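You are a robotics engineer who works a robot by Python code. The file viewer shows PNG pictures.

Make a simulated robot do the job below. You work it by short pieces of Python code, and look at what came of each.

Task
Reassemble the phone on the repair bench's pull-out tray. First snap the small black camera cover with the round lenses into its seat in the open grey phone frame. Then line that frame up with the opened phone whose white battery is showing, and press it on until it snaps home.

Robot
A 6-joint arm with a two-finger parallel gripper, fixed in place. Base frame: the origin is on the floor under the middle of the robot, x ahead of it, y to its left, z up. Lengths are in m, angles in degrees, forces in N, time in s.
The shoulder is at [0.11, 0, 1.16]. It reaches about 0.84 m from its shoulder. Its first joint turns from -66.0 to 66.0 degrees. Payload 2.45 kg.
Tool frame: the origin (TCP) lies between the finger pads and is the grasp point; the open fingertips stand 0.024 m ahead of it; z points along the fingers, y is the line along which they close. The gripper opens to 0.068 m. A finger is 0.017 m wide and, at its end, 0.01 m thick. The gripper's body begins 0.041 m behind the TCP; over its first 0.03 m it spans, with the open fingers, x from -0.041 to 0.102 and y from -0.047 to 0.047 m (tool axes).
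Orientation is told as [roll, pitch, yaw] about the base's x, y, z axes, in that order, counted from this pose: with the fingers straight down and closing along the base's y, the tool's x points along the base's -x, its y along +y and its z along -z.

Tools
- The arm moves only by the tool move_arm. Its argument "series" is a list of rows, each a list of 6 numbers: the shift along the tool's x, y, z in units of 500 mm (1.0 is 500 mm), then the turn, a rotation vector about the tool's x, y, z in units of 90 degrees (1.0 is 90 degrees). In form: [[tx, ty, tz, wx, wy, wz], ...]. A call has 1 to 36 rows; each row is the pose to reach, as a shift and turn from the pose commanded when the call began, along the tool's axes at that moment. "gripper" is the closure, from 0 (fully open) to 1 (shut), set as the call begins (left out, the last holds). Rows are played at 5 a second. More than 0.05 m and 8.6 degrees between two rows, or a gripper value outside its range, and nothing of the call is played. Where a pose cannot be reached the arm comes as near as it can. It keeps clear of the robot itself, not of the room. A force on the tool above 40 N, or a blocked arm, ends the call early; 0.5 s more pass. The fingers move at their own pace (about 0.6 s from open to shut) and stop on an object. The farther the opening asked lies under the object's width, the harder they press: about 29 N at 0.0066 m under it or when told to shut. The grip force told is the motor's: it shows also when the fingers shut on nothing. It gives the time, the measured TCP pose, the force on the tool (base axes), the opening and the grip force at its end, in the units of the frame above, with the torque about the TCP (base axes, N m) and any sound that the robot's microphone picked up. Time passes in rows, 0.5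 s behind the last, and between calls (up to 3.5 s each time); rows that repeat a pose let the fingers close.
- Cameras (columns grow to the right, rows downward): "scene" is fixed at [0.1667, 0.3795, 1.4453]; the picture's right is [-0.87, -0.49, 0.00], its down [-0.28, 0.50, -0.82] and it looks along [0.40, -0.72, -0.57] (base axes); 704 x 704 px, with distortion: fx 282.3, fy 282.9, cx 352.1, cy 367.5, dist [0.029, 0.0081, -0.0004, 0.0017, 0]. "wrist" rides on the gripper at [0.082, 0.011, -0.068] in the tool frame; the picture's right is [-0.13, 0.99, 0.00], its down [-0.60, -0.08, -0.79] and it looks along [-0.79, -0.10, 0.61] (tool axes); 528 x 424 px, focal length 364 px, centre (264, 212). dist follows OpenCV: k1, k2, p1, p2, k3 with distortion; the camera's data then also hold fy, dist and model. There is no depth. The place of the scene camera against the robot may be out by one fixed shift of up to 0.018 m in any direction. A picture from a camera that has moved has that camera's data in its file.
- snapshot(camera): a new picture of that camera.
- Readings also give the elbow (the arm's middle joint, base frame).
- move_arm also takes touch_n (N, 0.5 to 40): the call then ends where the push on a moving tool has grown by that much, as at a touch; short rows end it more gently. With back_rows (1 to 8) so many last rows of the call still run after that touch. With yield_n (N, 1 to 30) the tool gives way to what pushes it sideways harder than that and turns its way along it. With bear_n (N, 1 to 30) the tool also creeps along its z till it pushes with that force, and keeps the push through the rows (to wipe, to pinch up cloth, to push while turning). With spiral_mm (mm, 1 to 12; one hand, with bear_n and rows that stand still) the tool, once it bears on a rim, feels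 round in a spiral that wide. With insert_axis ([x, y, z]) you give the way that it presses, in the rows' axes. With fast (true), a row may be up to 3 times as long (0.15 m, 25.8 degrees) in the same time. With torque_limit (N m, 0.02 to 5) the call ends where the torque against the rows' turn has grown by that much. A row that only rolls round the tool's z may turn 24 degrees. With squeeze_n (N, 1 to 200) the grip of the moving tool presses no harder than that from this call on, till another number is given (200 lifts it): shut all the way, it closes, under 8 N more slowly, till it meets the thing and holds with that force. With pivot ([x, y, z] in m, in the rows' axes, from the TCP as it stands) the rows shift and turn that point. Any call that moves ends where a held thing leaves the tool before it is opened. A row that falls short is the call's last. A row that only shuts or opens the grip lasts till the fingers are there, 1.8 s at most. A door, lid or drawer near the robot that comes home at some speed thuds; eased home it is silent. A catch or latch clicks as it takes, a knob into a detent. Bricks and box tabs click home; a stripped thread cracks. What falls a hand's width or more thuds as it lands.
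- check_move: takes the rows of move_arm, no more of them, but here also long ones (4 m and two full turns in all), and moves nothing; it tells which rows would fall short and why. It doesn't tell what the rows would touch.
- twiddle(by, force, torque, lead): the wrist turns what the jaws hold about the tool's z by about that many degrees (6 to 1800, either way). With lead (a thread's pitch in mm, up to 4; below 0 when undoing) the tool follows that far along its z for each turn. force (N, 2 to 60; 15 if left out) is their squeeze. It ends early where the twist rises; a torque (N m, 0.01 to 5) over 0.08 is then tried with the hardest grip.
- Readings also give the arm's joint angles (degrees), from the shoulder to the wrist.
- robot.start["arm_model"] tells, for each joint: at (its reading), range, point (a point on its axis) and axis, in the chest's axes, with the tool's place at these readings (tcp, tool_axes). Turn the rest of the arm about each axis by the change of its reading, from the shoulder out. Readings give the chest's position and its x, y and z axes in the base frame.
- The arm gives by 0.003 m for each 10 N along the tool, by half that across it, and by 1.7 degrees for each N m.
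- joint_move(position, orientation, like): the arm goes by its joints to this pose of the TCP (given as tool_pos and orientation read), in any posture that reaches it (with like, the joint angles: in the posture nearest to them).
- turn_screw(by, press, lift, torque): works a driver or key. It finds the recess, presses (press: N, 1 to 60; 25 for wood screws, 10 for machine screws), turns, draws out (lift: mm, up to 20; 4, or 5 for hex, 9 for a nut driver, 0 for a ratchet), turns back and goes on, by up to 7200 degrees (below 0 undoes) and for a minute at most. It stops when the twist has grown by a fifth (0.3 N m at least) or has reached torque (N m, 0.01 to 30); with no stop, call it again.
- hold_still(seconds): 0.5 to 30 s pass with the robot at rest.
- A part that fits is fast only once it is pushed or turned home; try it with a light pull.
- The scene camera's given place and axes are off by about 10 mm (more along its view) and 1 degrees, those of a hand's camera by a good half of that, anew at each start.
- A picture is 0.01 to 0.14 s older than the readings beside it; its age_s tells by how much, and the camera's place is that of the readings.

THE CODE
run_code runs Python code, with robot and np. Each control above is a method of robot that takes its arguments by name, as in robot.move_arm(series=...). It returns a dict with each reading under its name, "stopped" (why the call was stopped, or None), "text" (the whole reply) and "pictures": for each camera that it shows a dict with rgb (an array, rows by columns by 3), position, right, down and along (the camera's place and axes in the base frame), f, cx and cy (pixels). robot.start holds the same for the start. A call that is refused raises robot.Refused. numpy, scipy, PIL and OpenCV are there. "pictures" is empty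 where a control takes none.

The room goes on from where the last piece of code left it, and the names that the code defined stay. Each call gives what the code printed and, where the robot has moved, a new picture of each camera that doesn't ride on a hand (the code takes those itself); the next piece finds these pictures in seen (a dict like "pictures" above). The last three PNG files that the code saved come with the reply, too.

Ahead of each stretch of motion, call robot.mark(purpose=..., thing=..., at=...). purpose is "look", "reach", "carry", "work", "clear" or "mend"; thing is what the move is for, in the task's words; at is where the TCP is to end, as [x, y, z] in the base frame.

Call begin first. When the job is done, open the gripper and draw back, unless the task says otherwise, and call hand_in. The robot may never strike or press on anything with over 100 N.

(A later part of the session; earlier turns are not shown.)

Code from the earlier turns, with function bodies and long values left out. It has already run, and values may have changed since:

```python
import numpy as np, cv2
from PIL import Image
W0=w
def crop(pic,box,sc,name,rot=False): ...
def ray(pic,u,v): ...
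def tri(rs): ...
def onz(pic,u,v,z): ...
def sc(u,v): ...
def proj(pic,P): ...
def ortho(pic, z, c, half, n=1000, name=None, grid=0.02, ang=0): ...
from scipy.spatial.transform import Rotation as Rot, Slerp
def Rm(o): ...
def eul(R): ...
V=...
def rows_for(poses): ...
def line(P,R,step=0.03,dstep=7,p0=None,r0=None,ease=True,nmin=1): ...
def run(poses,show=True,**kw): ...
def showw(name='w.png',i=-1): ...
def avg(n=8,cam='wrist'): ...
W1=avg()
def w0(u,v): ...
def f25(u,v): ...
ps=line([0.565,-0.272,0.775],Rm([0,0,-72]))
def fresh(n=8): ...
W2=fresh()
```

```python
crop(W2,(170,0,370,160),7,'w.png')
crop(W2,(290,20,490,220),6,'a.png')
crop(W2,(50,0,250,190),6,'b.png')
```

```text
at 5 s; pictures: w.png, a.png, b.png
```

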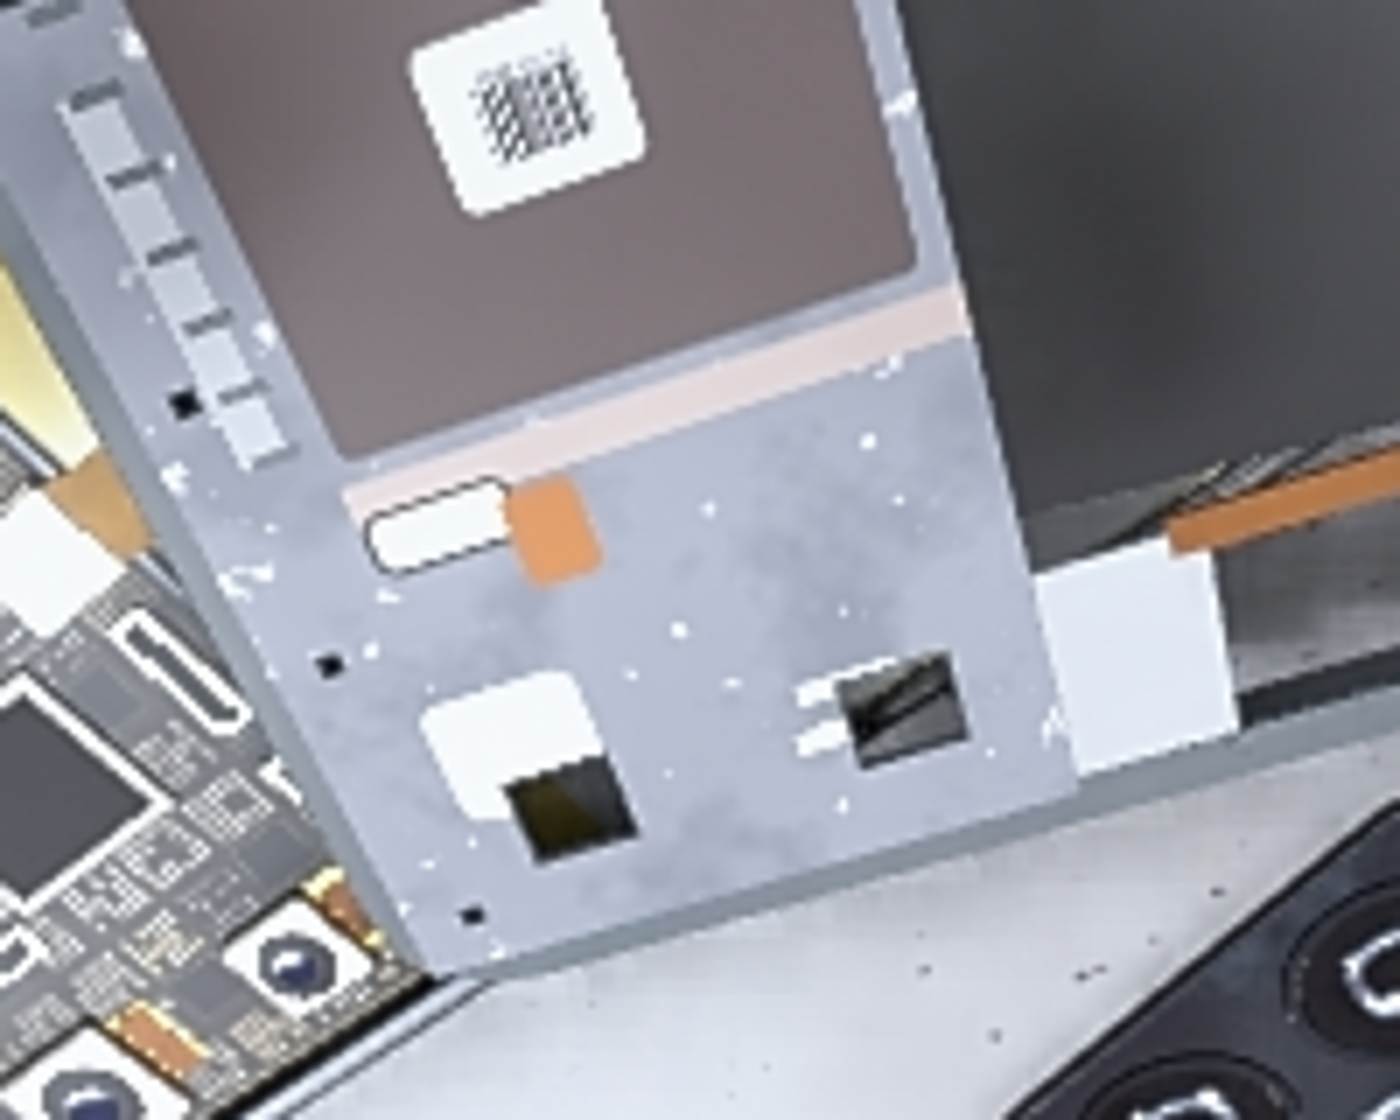

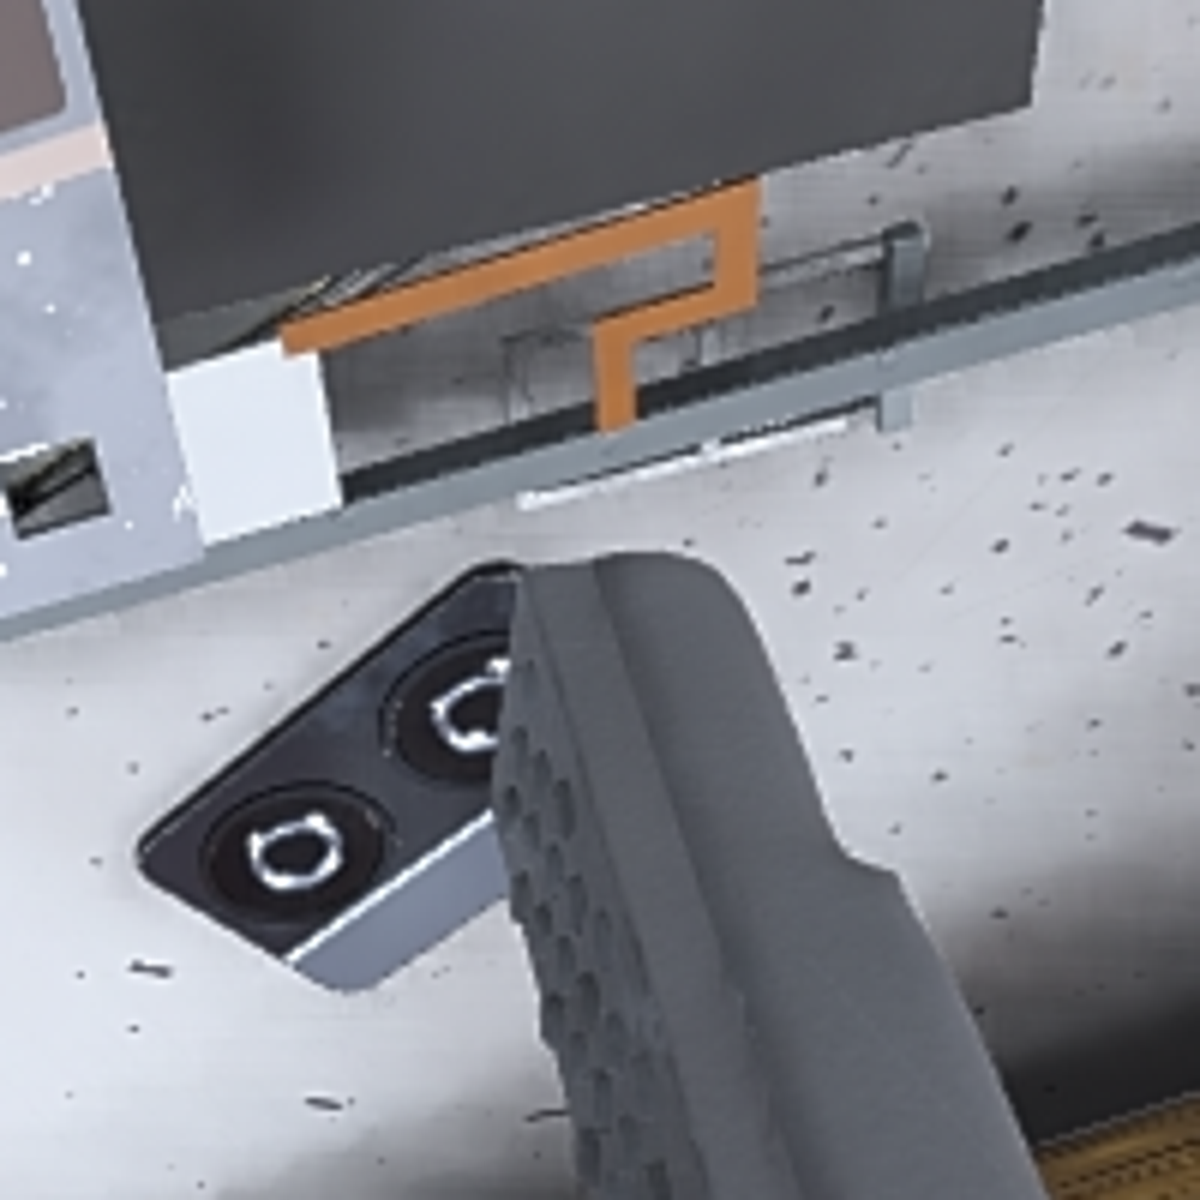

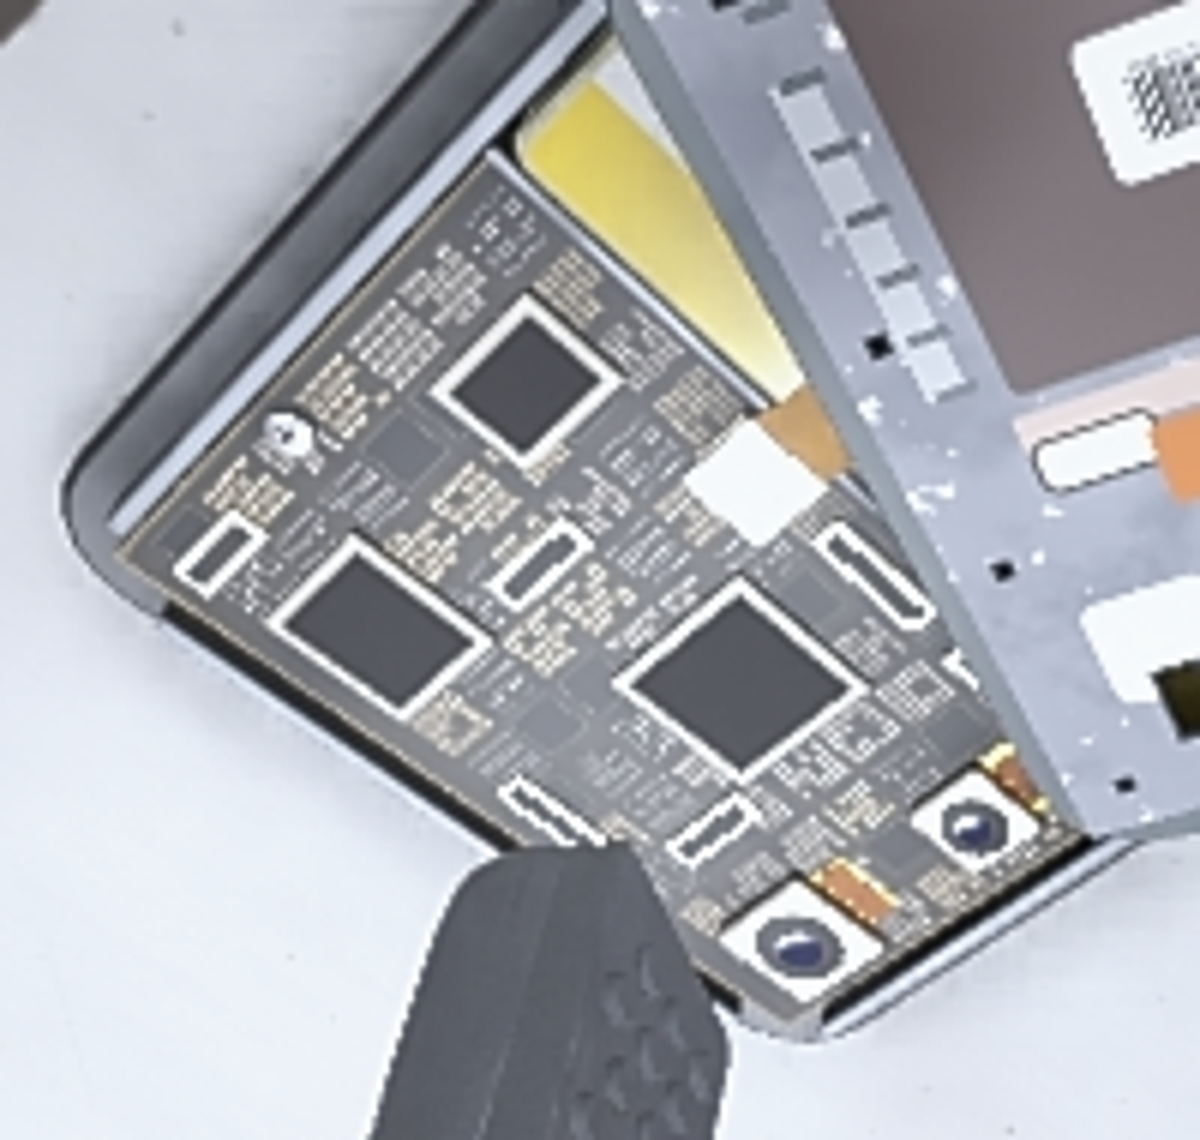

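```python
def camRT(pic): return np.stack([pic['right'],pic['down'],pic['along']],1),np.array(pic['position'])
for v in V:
    for k in ('pic0','pic'):
        if k in v:
            Rc,pc=camRT(v[k]); print(k,pc,v['R'].T@(pc-v['p']),(v['R'].T@Rc).T.ravel())
am=robot.start['arm_model']
def fk(q):
    R=np.eye(3);t=np.zeros(3)
    for i in range(7):
        a=np.array(am['axis'][i]);
        if np.linalg.norm(a)<.5: continue
        Ri=Rot.from_rotvec(a/np.linalg.norm(a)*np.radians(q[i]-am['at'][i])).as_matrix(); pt=np.array(am['point'][i])
        t=t+R@(pt-Ri@pt); R=R@Ri
    return R@np.array(am['tcp'])+t+np.array([0.11,0,1.16]), eul(R@np.array(am['tool_axes']).T)
for v in V: print(fk(v['r']['joint angles']),v['p'],eul(v['R']),v['cp'])
print(robot.snapshot(camera='wrist')['text'])
print(repr(W2['position'].tolist()),W2['right'].tolist())
```

```text
pic [ 0.2399 -0.2331  1.0526] [ 0.0841  0.0119 -0.0684] [-0.1289  0.9916  0.0004 -0.6046 -0.0783 -0.7926 -0.786  -0.1025  0.6097]
pic0 [ 0.4336 -0.1959  0.9082] [ 0.0839  0.0106 -0.0669] [-0.129   0.9916  0.0003 -0.6041 -0.0783 -0.7931 -0.7864 -0.1026  0.6091]
pic [ 0.4336 -0.1959  0.9082] [ 0.0839  0.0106 -0.0669] [-0.129   0.9916  0.0003 -0.6041 -0.0783 -0.7931 -0.7864 -0.1026  0.6091]
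pic0 [ 0.5487 -0.188   0.8425] [ 0.0822  0.0107 -0.0666] [-0.1296  0.9916 -0.0006 -0.6027 -0.0792 -0.794  -0.7874 -0.1026  0.6079]
pic [ 0.5487 -0.188   0.8425] [ 0.0822  0.0107 -0.0666] [-0.1296  0.9916 -0.0006 -0.6027 -0.0792 -0.794  -0.7874 -0.1026  0.6079]
(array([ 0.3235, -0.2447,  0.9844]), array([0.0032, 0.0021, 0.0012])) [ 0.324  -0.245   0.9842] [0. 0. 0.] [ 0.324  -0.245   0.9842]
(array([ 0.4997, -0.2493,  0.8408]), array([  0.2308,   0.1006, -32.1431])) [ 0.499  -0.2492  0.8411] [  0.3   0.1 -32.2] [ 0.5  -0.25  0.84]
(array([ 0.5651, -0.2704,  0.7759]), array([ -0.0444,  -0.0339, -71.9162])) [ 0.5639 -0.2694  0.7758] [ -0.1   0.1 -71.9] [ 0.565 -0.272  0.775]
taken
[0.5487, -0.188, 0.8425] [0.9828, 0.1849, -0.0014]
at 5 s; pictures: none, as the robot has not moved
```

```python
from scipy.optimize import least_squares
from scipy.sparse import lil_matrix
def gmask_open():
    m=np.full((424,528),255,np.uint8)
    for poly in ([(320,340),(395,340),(440,430),(365,810),(60,1060),(60,900),(120,720),(165,715),(245,485),(295,375)],[(930,275),(1030,270),(1110,405),(1215,655),(1260,665),(1320,900),(1320,1060),(1020,780),(920,400)],[(60,1060),(180,810),(1140,760),(1320,1060)]):
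        cv2.fillPoly(m,[np.round(np.array(poly)/2.5).astype(np.int32)],0)
    return m
MO=gmask_open()
def gray(pic): return cv2.cvtColor(pic['rgb'],cv2.COLOR_RGB2GRAY).astype(np.float32)
def patch(pic,g,mask,P,n,res):
    s=(np.arange(-n,n+1))*res; A,B=np.meshgrid(s,s)
    uv=proj(pic,np.stack([P[0]+A,P[1]+B,np.full_like(A,P[2])],-1)).astype(np.float32)
    return cv2.remap(g,uv[...,0],uv[...,1],cv2.INTER_CUBIC),cv2.remap(mask,uv[...,0],uv[...,1],cv2.INTER_NEAREST)
def match(picA,gA,mA,picB,gB,mB,P,n=12,srch=14,res=0.0003,blur=1.0):
    a,ma=patch(picA,gA,mA,P,n,res); b,mb=patch(picB,gB,mB,P,n+srch,res)
    if ma.min()==0: return None
    a=cv2.GaussianBlur(a,(0,0),blur); b=cv2.GaussianBlur(b,(0,0),blur)
    c=cv2.matchTemplate(b,a,cv2.TM_CCOEFF_NORMED); j,i=np.unravel_index(np.argmax(c),c.shape)
    if min(i,j)==0 or max(i,j)==2*srch: return None
    if mb[j:j+2*n+1,i:i+2*n+1].min()==0: return None
    gx=(c[j,i+1]-c[j,i-1])/2; gy=(c[j+1,i]-c[j-1,i])/2
    H=np.array([[c[j,i+1]+c[j,i-1]-2*c[j,i],(c[j+1,i+1]+c[j-1,i-1]-c[j+1,i-1]-c[j-1,i+1])/4],[0,c[j+1,i]+c[j-1,i]-2*c[j,i]]]);H[1,0]=H[0,1]
    ev=np.linalg.eigvalsh(H)
    if ev[1]>-0.004 or ev[1]/ev[0]<0.12: return None
    d=-np.linalg.solve(H,[gx,gy])
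    Q=np.array([P[0]+(i+d[0]-srch)*res,P[1]+(j+d[1]-srch)*res,P[2]])
    return proj(picB,Q),c[j,i]
def corr(pic,m,e=np.zeros(6)):
    Rc,pc=camRT(pic); U,_,Vt=np.linalg.svd(Rc); Rc=U@Vt
    R=Rc@Rot.from_rotvec(m[3:6]+e[3:]).as_matrix(); q=dict(pic)
    q['position']=pc+Rc@(m[:3]+e[:3]); q['right'],q['down'],q['along']=R.T
    if len(m)>6: q['f']=pic['f']*(1+m[6])
    return q
def BA(pics,tracks,sp=0.0005,sr=0.1,extra=None,m0=None):
    nv=len(pics); X0=np.array([tri([ray(pics[i],*uv) for i,uv in t.items()])[0] for t in tracks])
    obs=[(np.array([k for k,t in enumerate(tracks) if i in t],int),np.array([t[i] for t in tracks if i in t]).reshape(-1,2)) for i in range(nv)]
    nc=7+6*nv
    def f(x,raw=False):
        m=x[:7];E=x[7:nc].reshape(nv,6);X=x[nc:].reshape(-1,3)
        r=[(proj(corr(pics[i],m,E[i]),X[obs[i][0]])-obs[i][1])/0.3 for i in range(nv)]
        if raw: return r
        r=np.concatenate(r); s=np.linalg.norm(r,axis=1,keepdims=True)+1e-9; r=r*np.sqrt(4*np.log1p(s*s/4))/s
        pr=[m/np.array([.003]*3+[np.radians(.4)]*3+[0.003]),(E/np.array([sp]*3+[np.radians(sr)]*3)).ravel()]
        if extra: pr.append(extra(m,E))
        return np.concatenate([r.ravel()]+pr)
    x0=np.concatenate([np.zeros(nc),X0.ravel()])
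    n=len(f(x0)); 
    def jac(x):
        f0=f(x);J=np.zeros((n,len(x)));h=1e-7
        for j in range(nc):
            y=x.copy();y[j]+=h;J[:,j]=(f(y)-f0)/h
        idx=np.repeat(np.concatenate([o[0] for o in obs]),2)
        for a in range(3):
            y=x.copy();y[nc+a::3]+=h;d=(f(y)-f0)/h
            J[np.arange(len(idx)),nc+3*idx+a]=d[:len(idx)]
        return J
    x=x0;lam=1e-4
    for it in range(60):
        J=jac(x);r=f(x);H=J.T@J;g=J.T@r
        while True:
            dx=-np.linalg.solve(H+lam*np.diag(np.diag(H)),g)
            if (f(x+dx)**2).sum()<=r@r or lam>1e4: break
            lam*=10
        x=x+dx;lam=max(lam/10,1e-10)
        if r@r-(f(x)**2).sum()<1e-3: break
    C=np.linalg.inv(H); sd=np.sqrt(np.diag(C))
    m=x[:7];E=x[7:nc].reshape(nv,6);X=x[nc:].reshape(-1,3)
    rr=f(x,True);err=np.zeros(len(tracks))
    for i in range(nv): np.maximum.at(err,obs[i][0],np.linalg.norm(rr[i],axis=1)*.3)
    print('n',[len(o[0]) for o in obs],'med px',[round(float(np.median(np.linalg.norm(a,axis=1))*.3),2) for a in rr])
    print('mount mm',m[:3]*1e3,'deg',np.degrees(m[3:6]),'f',m[6],'sd',sd[:3]*1e3,np.degrees(sd[3:6]))
    print(np.c_[E[:,:3]*1e3,np.degrees(E[:,3:])].round(2))
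    return m,E,X,err,[corr(pics[i],m,E[i]) for i in range(nv)]
frame_poly=np.array([(0.518,-0.237),(0.657,-0.162),(0.692,-0.226),(0.555,-0.304)],np.float32)
phone_poly=np.array([(0.475,-0.293),(0.58,-0.172),(0.632,-0.218),(0.528,-0.337)],np.float32)
def guess(pic,u,v,dz=0):
    P=onz(pic,u,v,0.712+dz)
    if cv2.pointPolygonTest(frame_poly,(float(P[0]),float(P[1])),False)>0: return P,'f'
    P=onz(pic,u,v,0.706+dz)
    if cv2.pointPolygonTest(phone_poly,(float(P[0]),float(P[1])),False)>0: return P,'p'
    return onz(pic,u,v,0.70+dz),'t'
def build(pics,masks,refs,srch=20,dz=0,thr=0.8,nf=250):
    G=[gray(q) for q in pics];T=[];L=[];Ps=[]
    for a in refs:
        mk=cv2.erode(masks[a],np.ones((15,15),np.uint8)); mk[230:]=0
        for u,v in cv2.goodFeaturesToTrack(cv2.GaussianBlur(G[a],(0,0),0.8),nf,0.002,8,mask=mk,blockSize=5)[:,0]:
            P,l=guess(pics[a],u,v,dz)
            dd=(P[0]-0.62)*0.72-(P[1]+0.308)*0.69
            if dd>0.06 or dd<-0.125: continue
            if Ps and np.min(np.linalg.norm(np.array(Ps)-P,axis=1))<0.002: continue
            t={a:np.array([u,v])}
            for b in range(len(pics)):
                if b==a: continue
                r=match(pics[a],G[a],masks[a],pics[b],G[b],masks[b],P,srch=srch,blur=2.5 if b==0 else 1.3,n=16 if b==0 else 12)
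                if r and r[1]>thr: t[b]=r[0]
            if len(t)>1: T.append(t);L.append(l);Ps.append(P)
    return T,np.array(L)
pics=[W0,W1,W2]
T,L=build(pics,[MO]*3,[2,1]); m,E,X,err,CP=BA(pics,T)
for l in 'fpt': print(l,np.median(X[(L==l)&(err<.6),2]),((L==l)&(err<.6)).sum())
```

```text
n [177, 212, 173] med px [0.16, 0.09, 0.06]
mount mm [-1.3665  0.2958 -0.2454] deg [-0.1634 -0.0695  0.0853] f -0.0015645975424787256 sd [1.3909 2.5468 2.1564] [0.1432 0.243  0.2427]
[[-0.02  0.08 -0.07 -0.01 -0.02  0.04]
 [ 0.01 -0.2   0.25  0.01  0.08 -0.1 ]
 [-0.03  0.13 -0.19 -0.01 -0.07  0.06]]
f 0.7147678296967247 82
p 0.7068590859019629 87
t 0.7012771252282167 41
at 5 s; pictures: none, as the robot has not moved
```

```python
def plane(P,c=(0.57,-0.27)):
    A=np.c_[P[:,0]-c[0],P[:,1]-c[1],np.ones(len(P))]
    r=least_squares(lambda k:A@k-P[:,2],[0,0,np.median(P[:,2])],loss='cauchy',f_scale=0.0003); return r.x,np.median(np.abs(r.fun))
for l in 'fpt': print(l,plane(X[(L==l)&(err<.6)]))
def annot(pic,z,c,half,X,name,n=1300):
    o=ortho(pic,z,c,half,n=n,grid=0.01)
    for P in X:
        Q=onz(pic,*proj(pic,P),z); u=int((Q[0]-c[0]+half)/2/half*n);v=int((c[1]+half-Q[1])/2/half*n)
        cv2.circle(o,(u,v),2,(0,255,0),-1);cv2.putText(o,'%.1f'%((P[2]-.7)*1e3),(u+3,v),0,0.4,(255,0,255),1)
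    Image.fromarray(o).save(name)
annot(CP[1],0.715,(0.585,-0.26),0.11,X[err<.6],'w.png')
ortho(CP[1],0.7035,(0.62,-0.308),0.04,n=800,name='a.png',grid=0.01);ortho(CP[2],0.7035,(0.62,-0.308),0.04,n=800,name='b.png',grid=0.01);
```

```text
f (array([-0.0639,  0.0144,  0.7144]), np.float64(0.0001319713486298002))
p (array([-0.0026,  0.0017,  0.7067]), np.float64(0.00034769609512319555))
t (array([ 0.0004, -0.0138,  0.7005]), np.float64(0.0007955560863938116))
at 5 s; pictures: w.png, a.png, b.png
```

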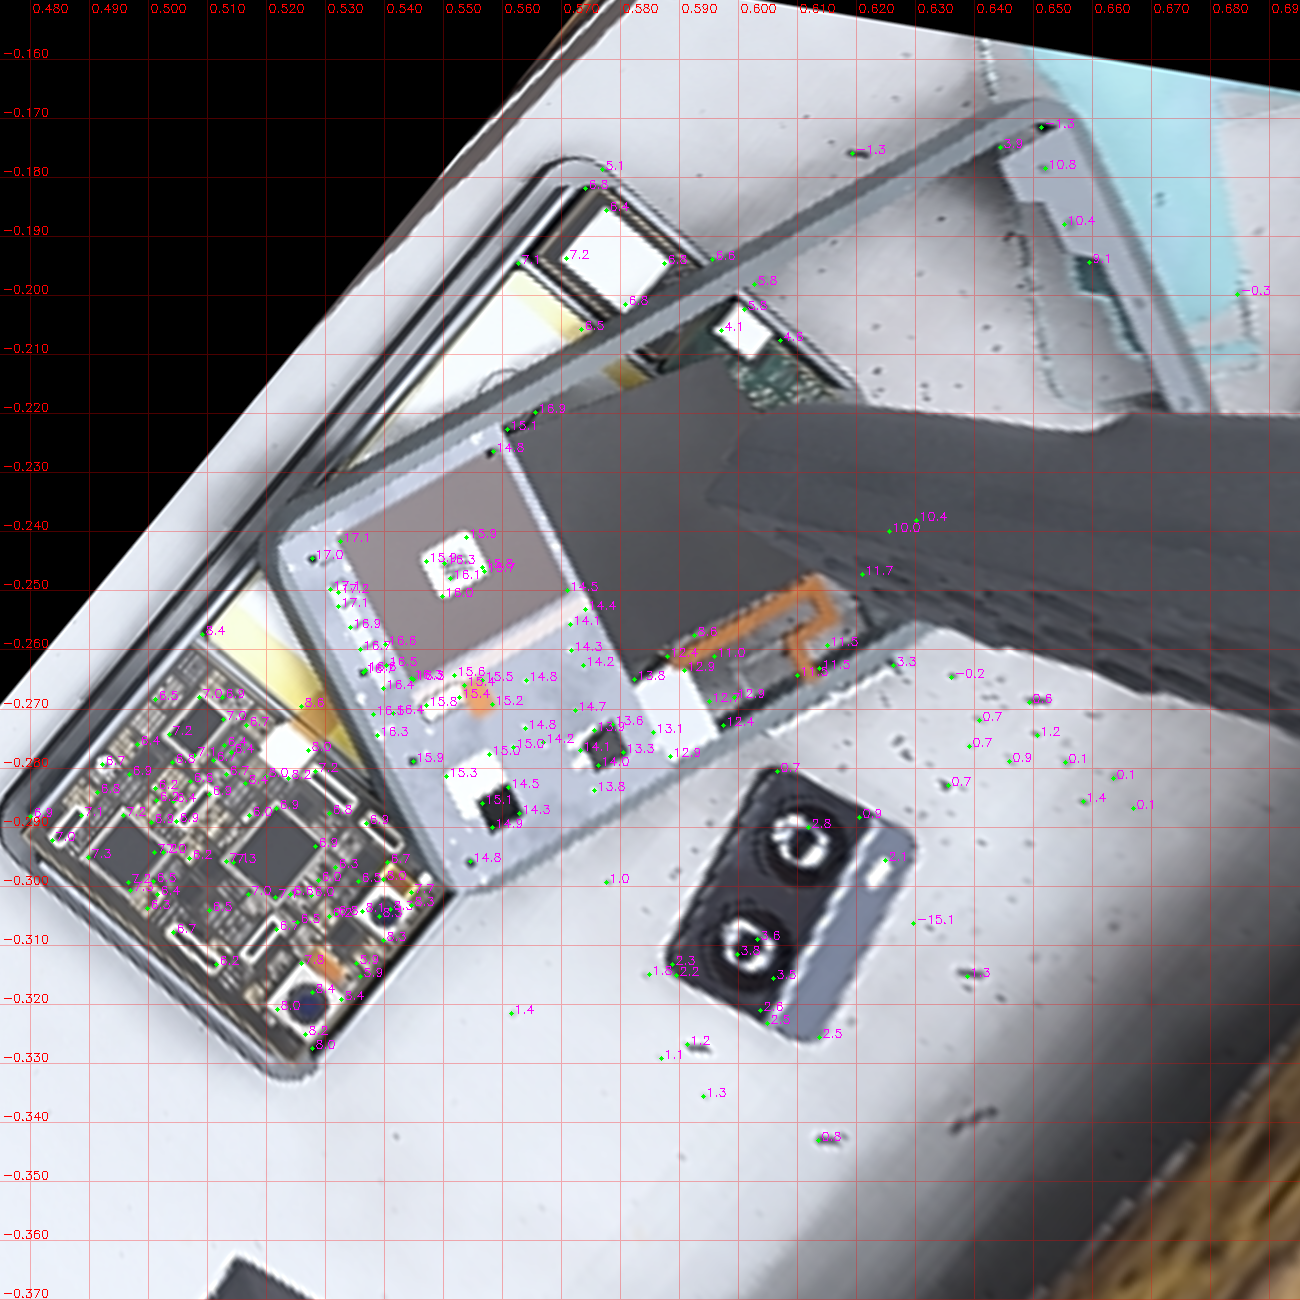

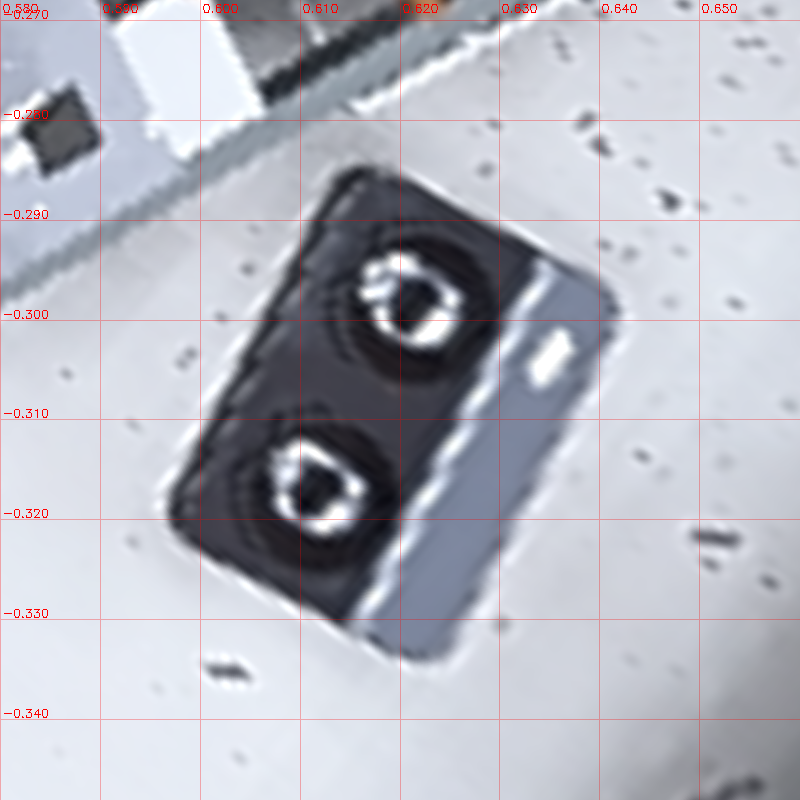

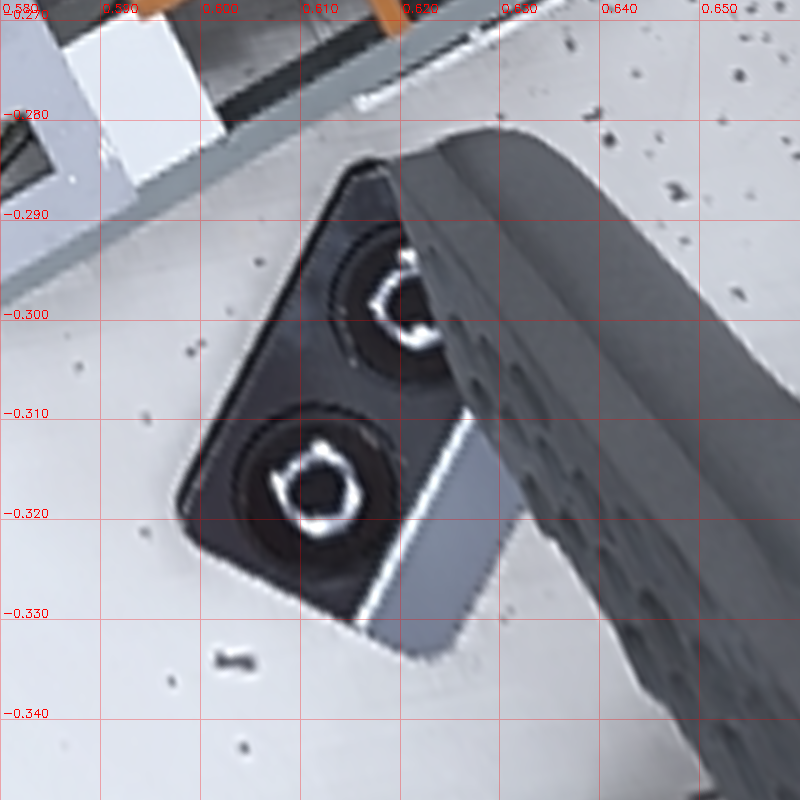

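```python
ps=line([0.6192,-0.3088,0.742],Rm([0,0,-118]))
print(robot.check_move(series=rows_for(ps+[([0.6192,-0.3088,0.720],Rm([0,0,-118]))]))['text'])
r=run(ps,gripper=0.38)
W3=fresh(); showw()
```

```text
every row is in reach
t: 6.8
tool_pos: [0.6189, -0.308, 0.7425]
orientation: [-0.3, -0.1, -117.9]
contact_force: [0.1, 0.6, -1.0]
ft_torque: [0.0, -0.01, -0.01]
finger_gap: 0.0423
grasp_force: 0.1
joint angles: [31.1, 92.2, 0.0, 38.1, -0.2, 49.9, 87.0]
elbow: [0.3806, -0.1626, 1.1172]
joints allow a turn about the tool's z of: [80.0, -260.0]
chest position: [0.1101, 0.0004, 1.1608]
chest axes: [[1.0, 0.0, 0.0], [0.0, 1.0, 0.0], [0.0, 0.0, 1.0]] 
stopped: None | cmd [ 0.6192 -0.3088  0.742 ] [   0.    0. -118.]
noise 2.162056233426016 [ 0.6674 -0.24    0.8095] [ 0.6674 -0.24    0.8095]
at 7 s; pictures: scene, w.png
```

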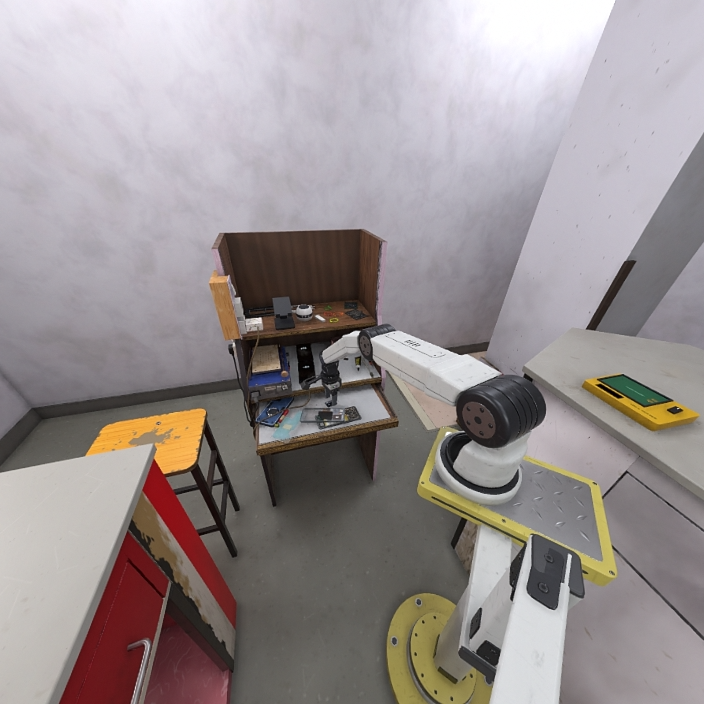

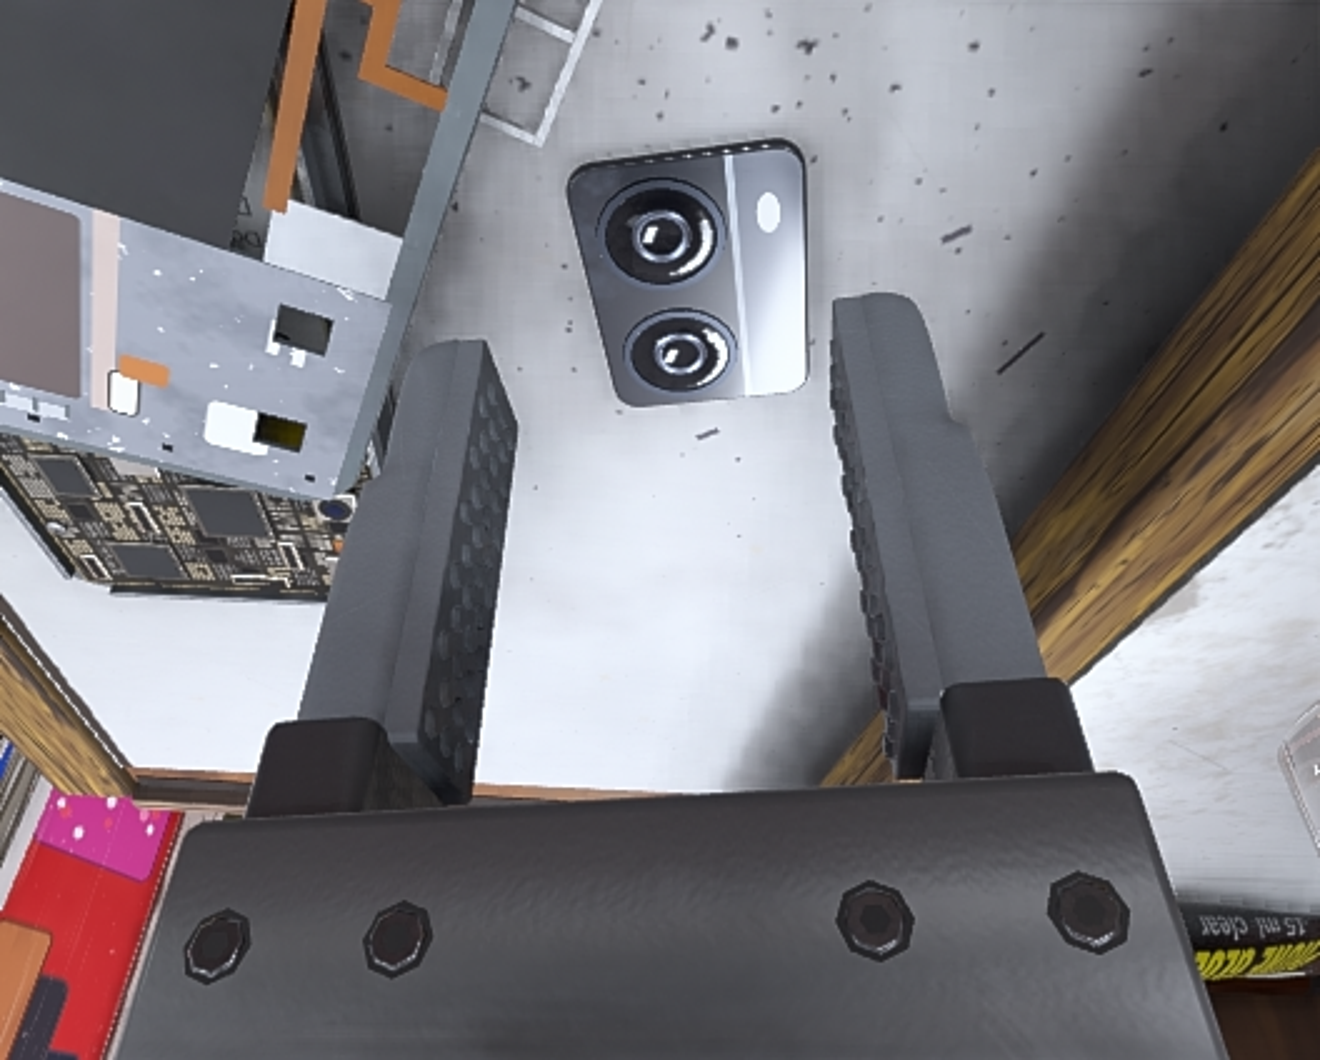

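```python
def gmask(gap):
    m=np.full((424,528),255,np.uint8); k=(0.0678-gap)/0.0255
    Lp=np.array([(320,340),(395,340),(440,430),(365,810),(60,1060),(60,900),(120,720),(165,715),(245,485),(295,375)],float)
    Rp=np.array([(930,275),(1030,270),(1110,405),(1215,655),(1260,665),(1320,900),(1320,1060),(1020,780),(920,400)],float)
    Lp+=k*np.c_[np.interp(Lp[:,1],[340,430,720],[98,98,128]),np.full(len(Lp),-11)]
    Rp+=k*np.c_[-np.interp(Rp[:,1],[275,400,700],[107,110,155]),np.full(len(Rp),12)]
    for poly in (Lp,Rp,[(60,1060),(180,810),(1140,760),(1320,1060)]):
        cv2.fillPoly(m,[np.round(np.array(poly)/2.5).astype(np.int32)],0)
    return m
pics=[W0,W1,W2,W3];masks=[MO]*3+[gmask(0.0423)]
T,L=build(CP[:3]+[corr(W3,m)],masks,[3,2,1],dz=0.0015); m,E,X,err,CP=BA(pics,T)
for l in 'fpt': print(l,plane(X[(L==l)&(err<.6)]))
def tile(items,name,sc=16,h=15):
    ims=[]
    for pic,u,v in items:
        u=int(round(u));v=int(round(v))
        im=np.array(Image.fromarray(pic['rgb']).crop((u-h,v-h,u+h,v+h)).resize((2*h*sc,2*h*sc),Image.BICUBIC))
        cv2.putText(im,'%d,%d'%(u-h,v-h),(3,14),0,0.5,(255,0,0),1); ims.append(im)
    while len(ims)%3: ims.append(np.zeros_like(ims[0]))
    Image.fromarray(np.vstack([np.hstack(ims[i:i+3]) for i in range(0,len(ims),3)])).save(name)
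tile([(W1,154,141),(W1,171,173),(W0,376,115),(W3,194,136),(W3,207,168),(W3,333,120)],'a.png')
ortho(CP[3],0.7025,(0.62,-0.308),0.04,n=1000,name='b.png',grid=0.01)
crop(W3,(215,45,335,175),9,'w.png')
```

```text
n [189, 232, 194, 116] med px [0.19, 0.11, 0.1, 0.13]
mount mm [-0.7389  1.3928  0.3228] deg [-0.2444 -0.2629  0.3255] f -0.0016429661750293047 sd [1.0285 2.4589 1.9771] [0.0974 0.217  0.2105]
[[-0.2   0.03 -0.04  0.01  0.    0.02]
 [ 0.02 -0.12  0.14 -0.02  0.07 -0.14]
 [ 0.36  0.31 -0.48 -0.02 -0.02  0.08]
 [-0.21 -0.17  0.4   0.01 -0.07  0.06]]
f (array([-0.061 ,  0.0197,  0.7157]), np.float64(7.390174615190537e-05))
p (array([0.0042, 0.0041, 0.7082]), np.float64(0.0003949696436219563))
t (array([ 0.0004, -0.0032,  0.7023]), np.float64(0.00028337995014959816))
at 7 s; pictures: a.png, b.png, w.png
```

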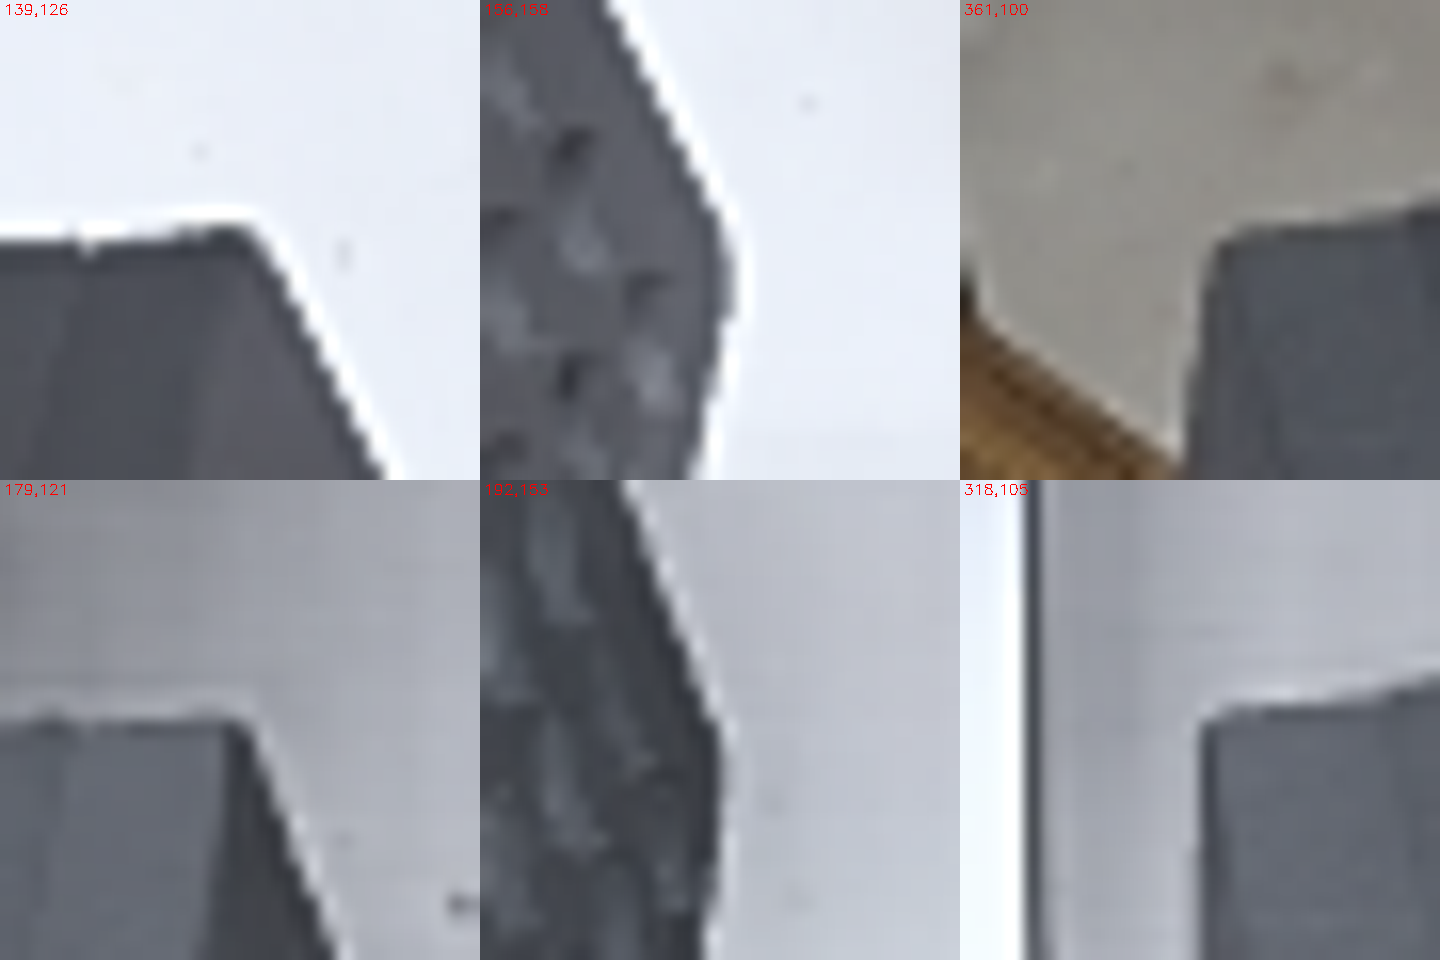

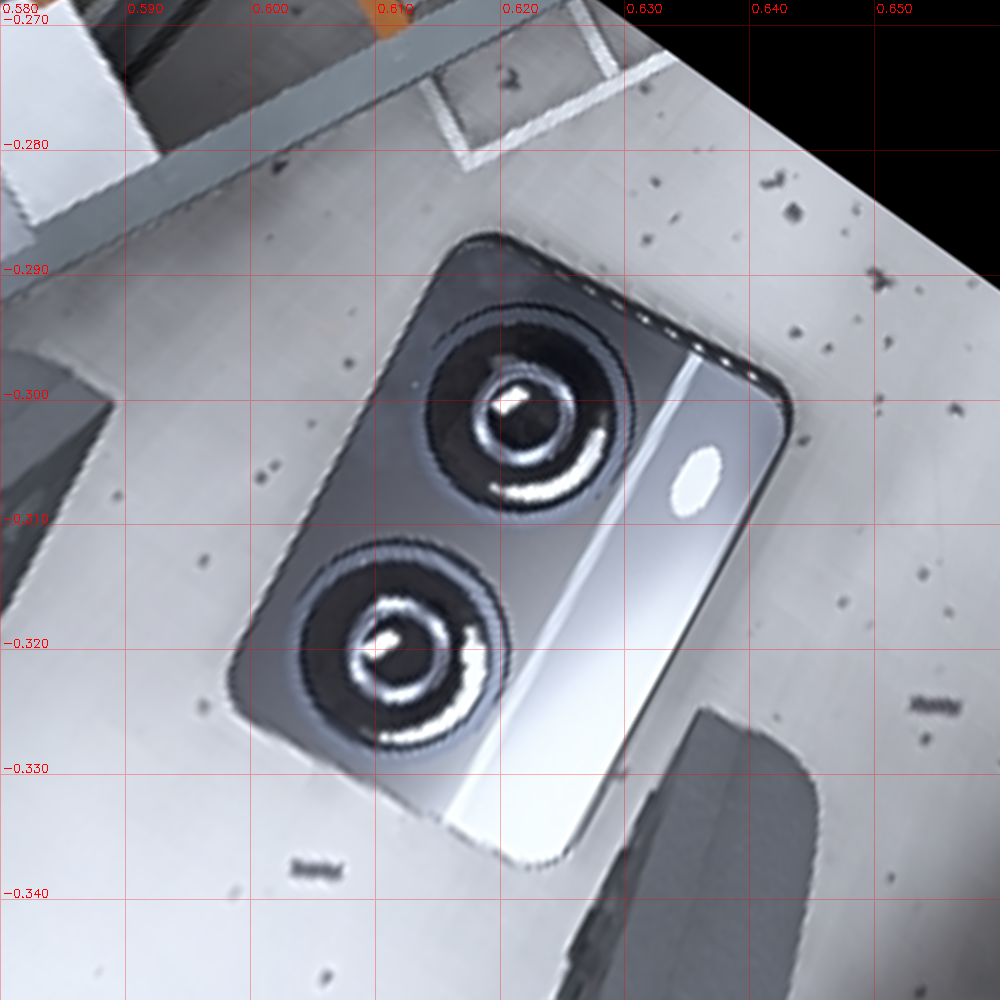

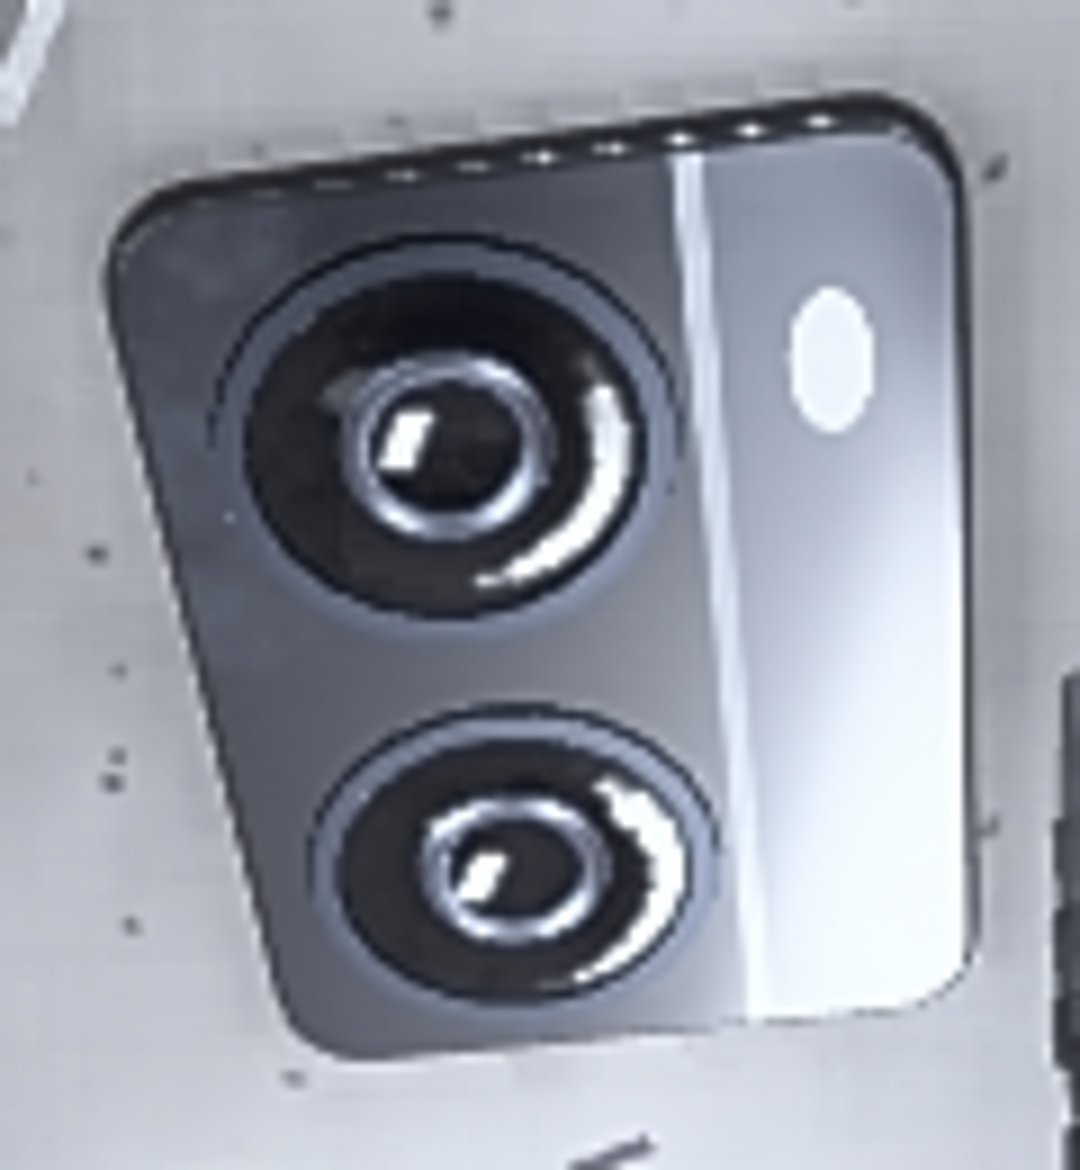

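```python
def nominal():
    ts=[];Rs=[]
    for v in V:
        Rc,pc=camRT(v['pic']); pf,ef=fk(v['r']['joint angles']); pm=(v['p']+pf)/2; Rt=Rot.from_matrix([v['R'],Rm(ef)]).mean().as_matrix()
        ts.append(Rt.T@(pc-pm)); Rs.append(Rt.T@Rc)
    return np.array(ts),Rot.from_matrix(Rs).mean().as_matrix()
ts,Rn=nominal(); print(ts); tn=ts.mean(0)
NP=dict(position=tn,right=Rn[:,0],down=Rn[:,1],along=Rn[:,2],f=W0['f'],cx=W0['cx'],cy=W0['cy'])
FC=np.array([[.0085,-.0339,.024],[-.0085,-.0339,.024],[.0085,.0339,.024],[.0085,-.02115,.024],[-.0085,-.02115,.024],[.0085,.02115,.024]])
FU=np.array([(154.1,139.6),(171.6,173.9),(376.2,114.0),(193.9,135.2),(206.9,169.1),(332.5,119.0)])
c=corr(NP,m);print(c['position']);print(proj(c,FC)-FU)
for P,uv in zip(FC,FU):
    o,d=ray(c,*uv); print(o+d*(0.024-o[2])/d[2])
```

```text
[[ 0.0839  0.0117 -0.0683]
 [ 0.0842  0.0105 -0.0671]
 [ 0.0828  0.0103 -0.0666]
 [ 0.0825  0.0105 -0.0674]]
[ 0.0823  0.0099 -0.0683]
[[ 7.547  -5.2728]
 [ 6.7866 -3.687 ]
 [-2.5877 -3.3015]
 [ 5.6026 -5.0928]
 [ 5.6396 -2.2994]
 [-0.8342 -3.6255]]
[ 0.0067 -0.0372  0.024 ]
[-0.01  -0.037  0.024]
[0.0071 0.0348 0.024 ]
[ 0.0067 -0.0236  0.024 ]
[-0.0094 -0.0235  0.024 ]
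[0.0071 0.0214 0.024 ]
at 7 s; pictures: none, as the robot has not moved
```

```python
Rg=Rm([0,0,-118]); gx,gy=0.6208,-0.3120
ps=[([0.6200,-0.3104,0.738],Rg),([gx,gy,0.7335],Rg),([gx,gy,0.730],Rg)]+[([gx,gy,z],Rg) for z in np.arange(0.728,0.7165,-0.001)]
r=run(ps,touch_n=2.5)
W4=fresh(); showw()
```

```text
t: 9.4
tool_pos: [0.6216, -0.3109, 0.7247]
orientation: [-0.2, -0.1, -117.8]
contact_force: [0.9, -0.2, 0.2]
ft_torque: [-0.02, -0.04, 0.0]
finger_gap: 0.0423
grasp_force: 0.1
joint angles: [31.3, 97.6, 0.0, 30.3, -0.2, 52.2, 86.6]
elbow: [0.3752, -0.1612, 1.0925]
joints allow a turn about the tool's z of: [80.0, -260.0]
chest position: [0.1101, 0.0004, 1.1608]
chest axes: [[1.0, 0.0, 0.0], [0.0, 1.0, 0.0], [0.0, 0.0, 1.0]]
stopped in row 11: the force on the tool changed by as much as was asked; the commanded pose now lies on the row's line, as far along as the tool got 
stopped: stopped in row 11: the force on the tool changed by as much as was asked; the commanded pose now lies on the row's line, as far along as the tool got | cmd [ 0.6216 -0.3109  0.7247] [  -0.2   -0.1 -117.8]
noise 5.313249353114572 [ 0.6678 -0.2424  0.7912] [ 0.6678 -0.2424  0.7912]
at 9 s; pictures: scene, w.png
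```

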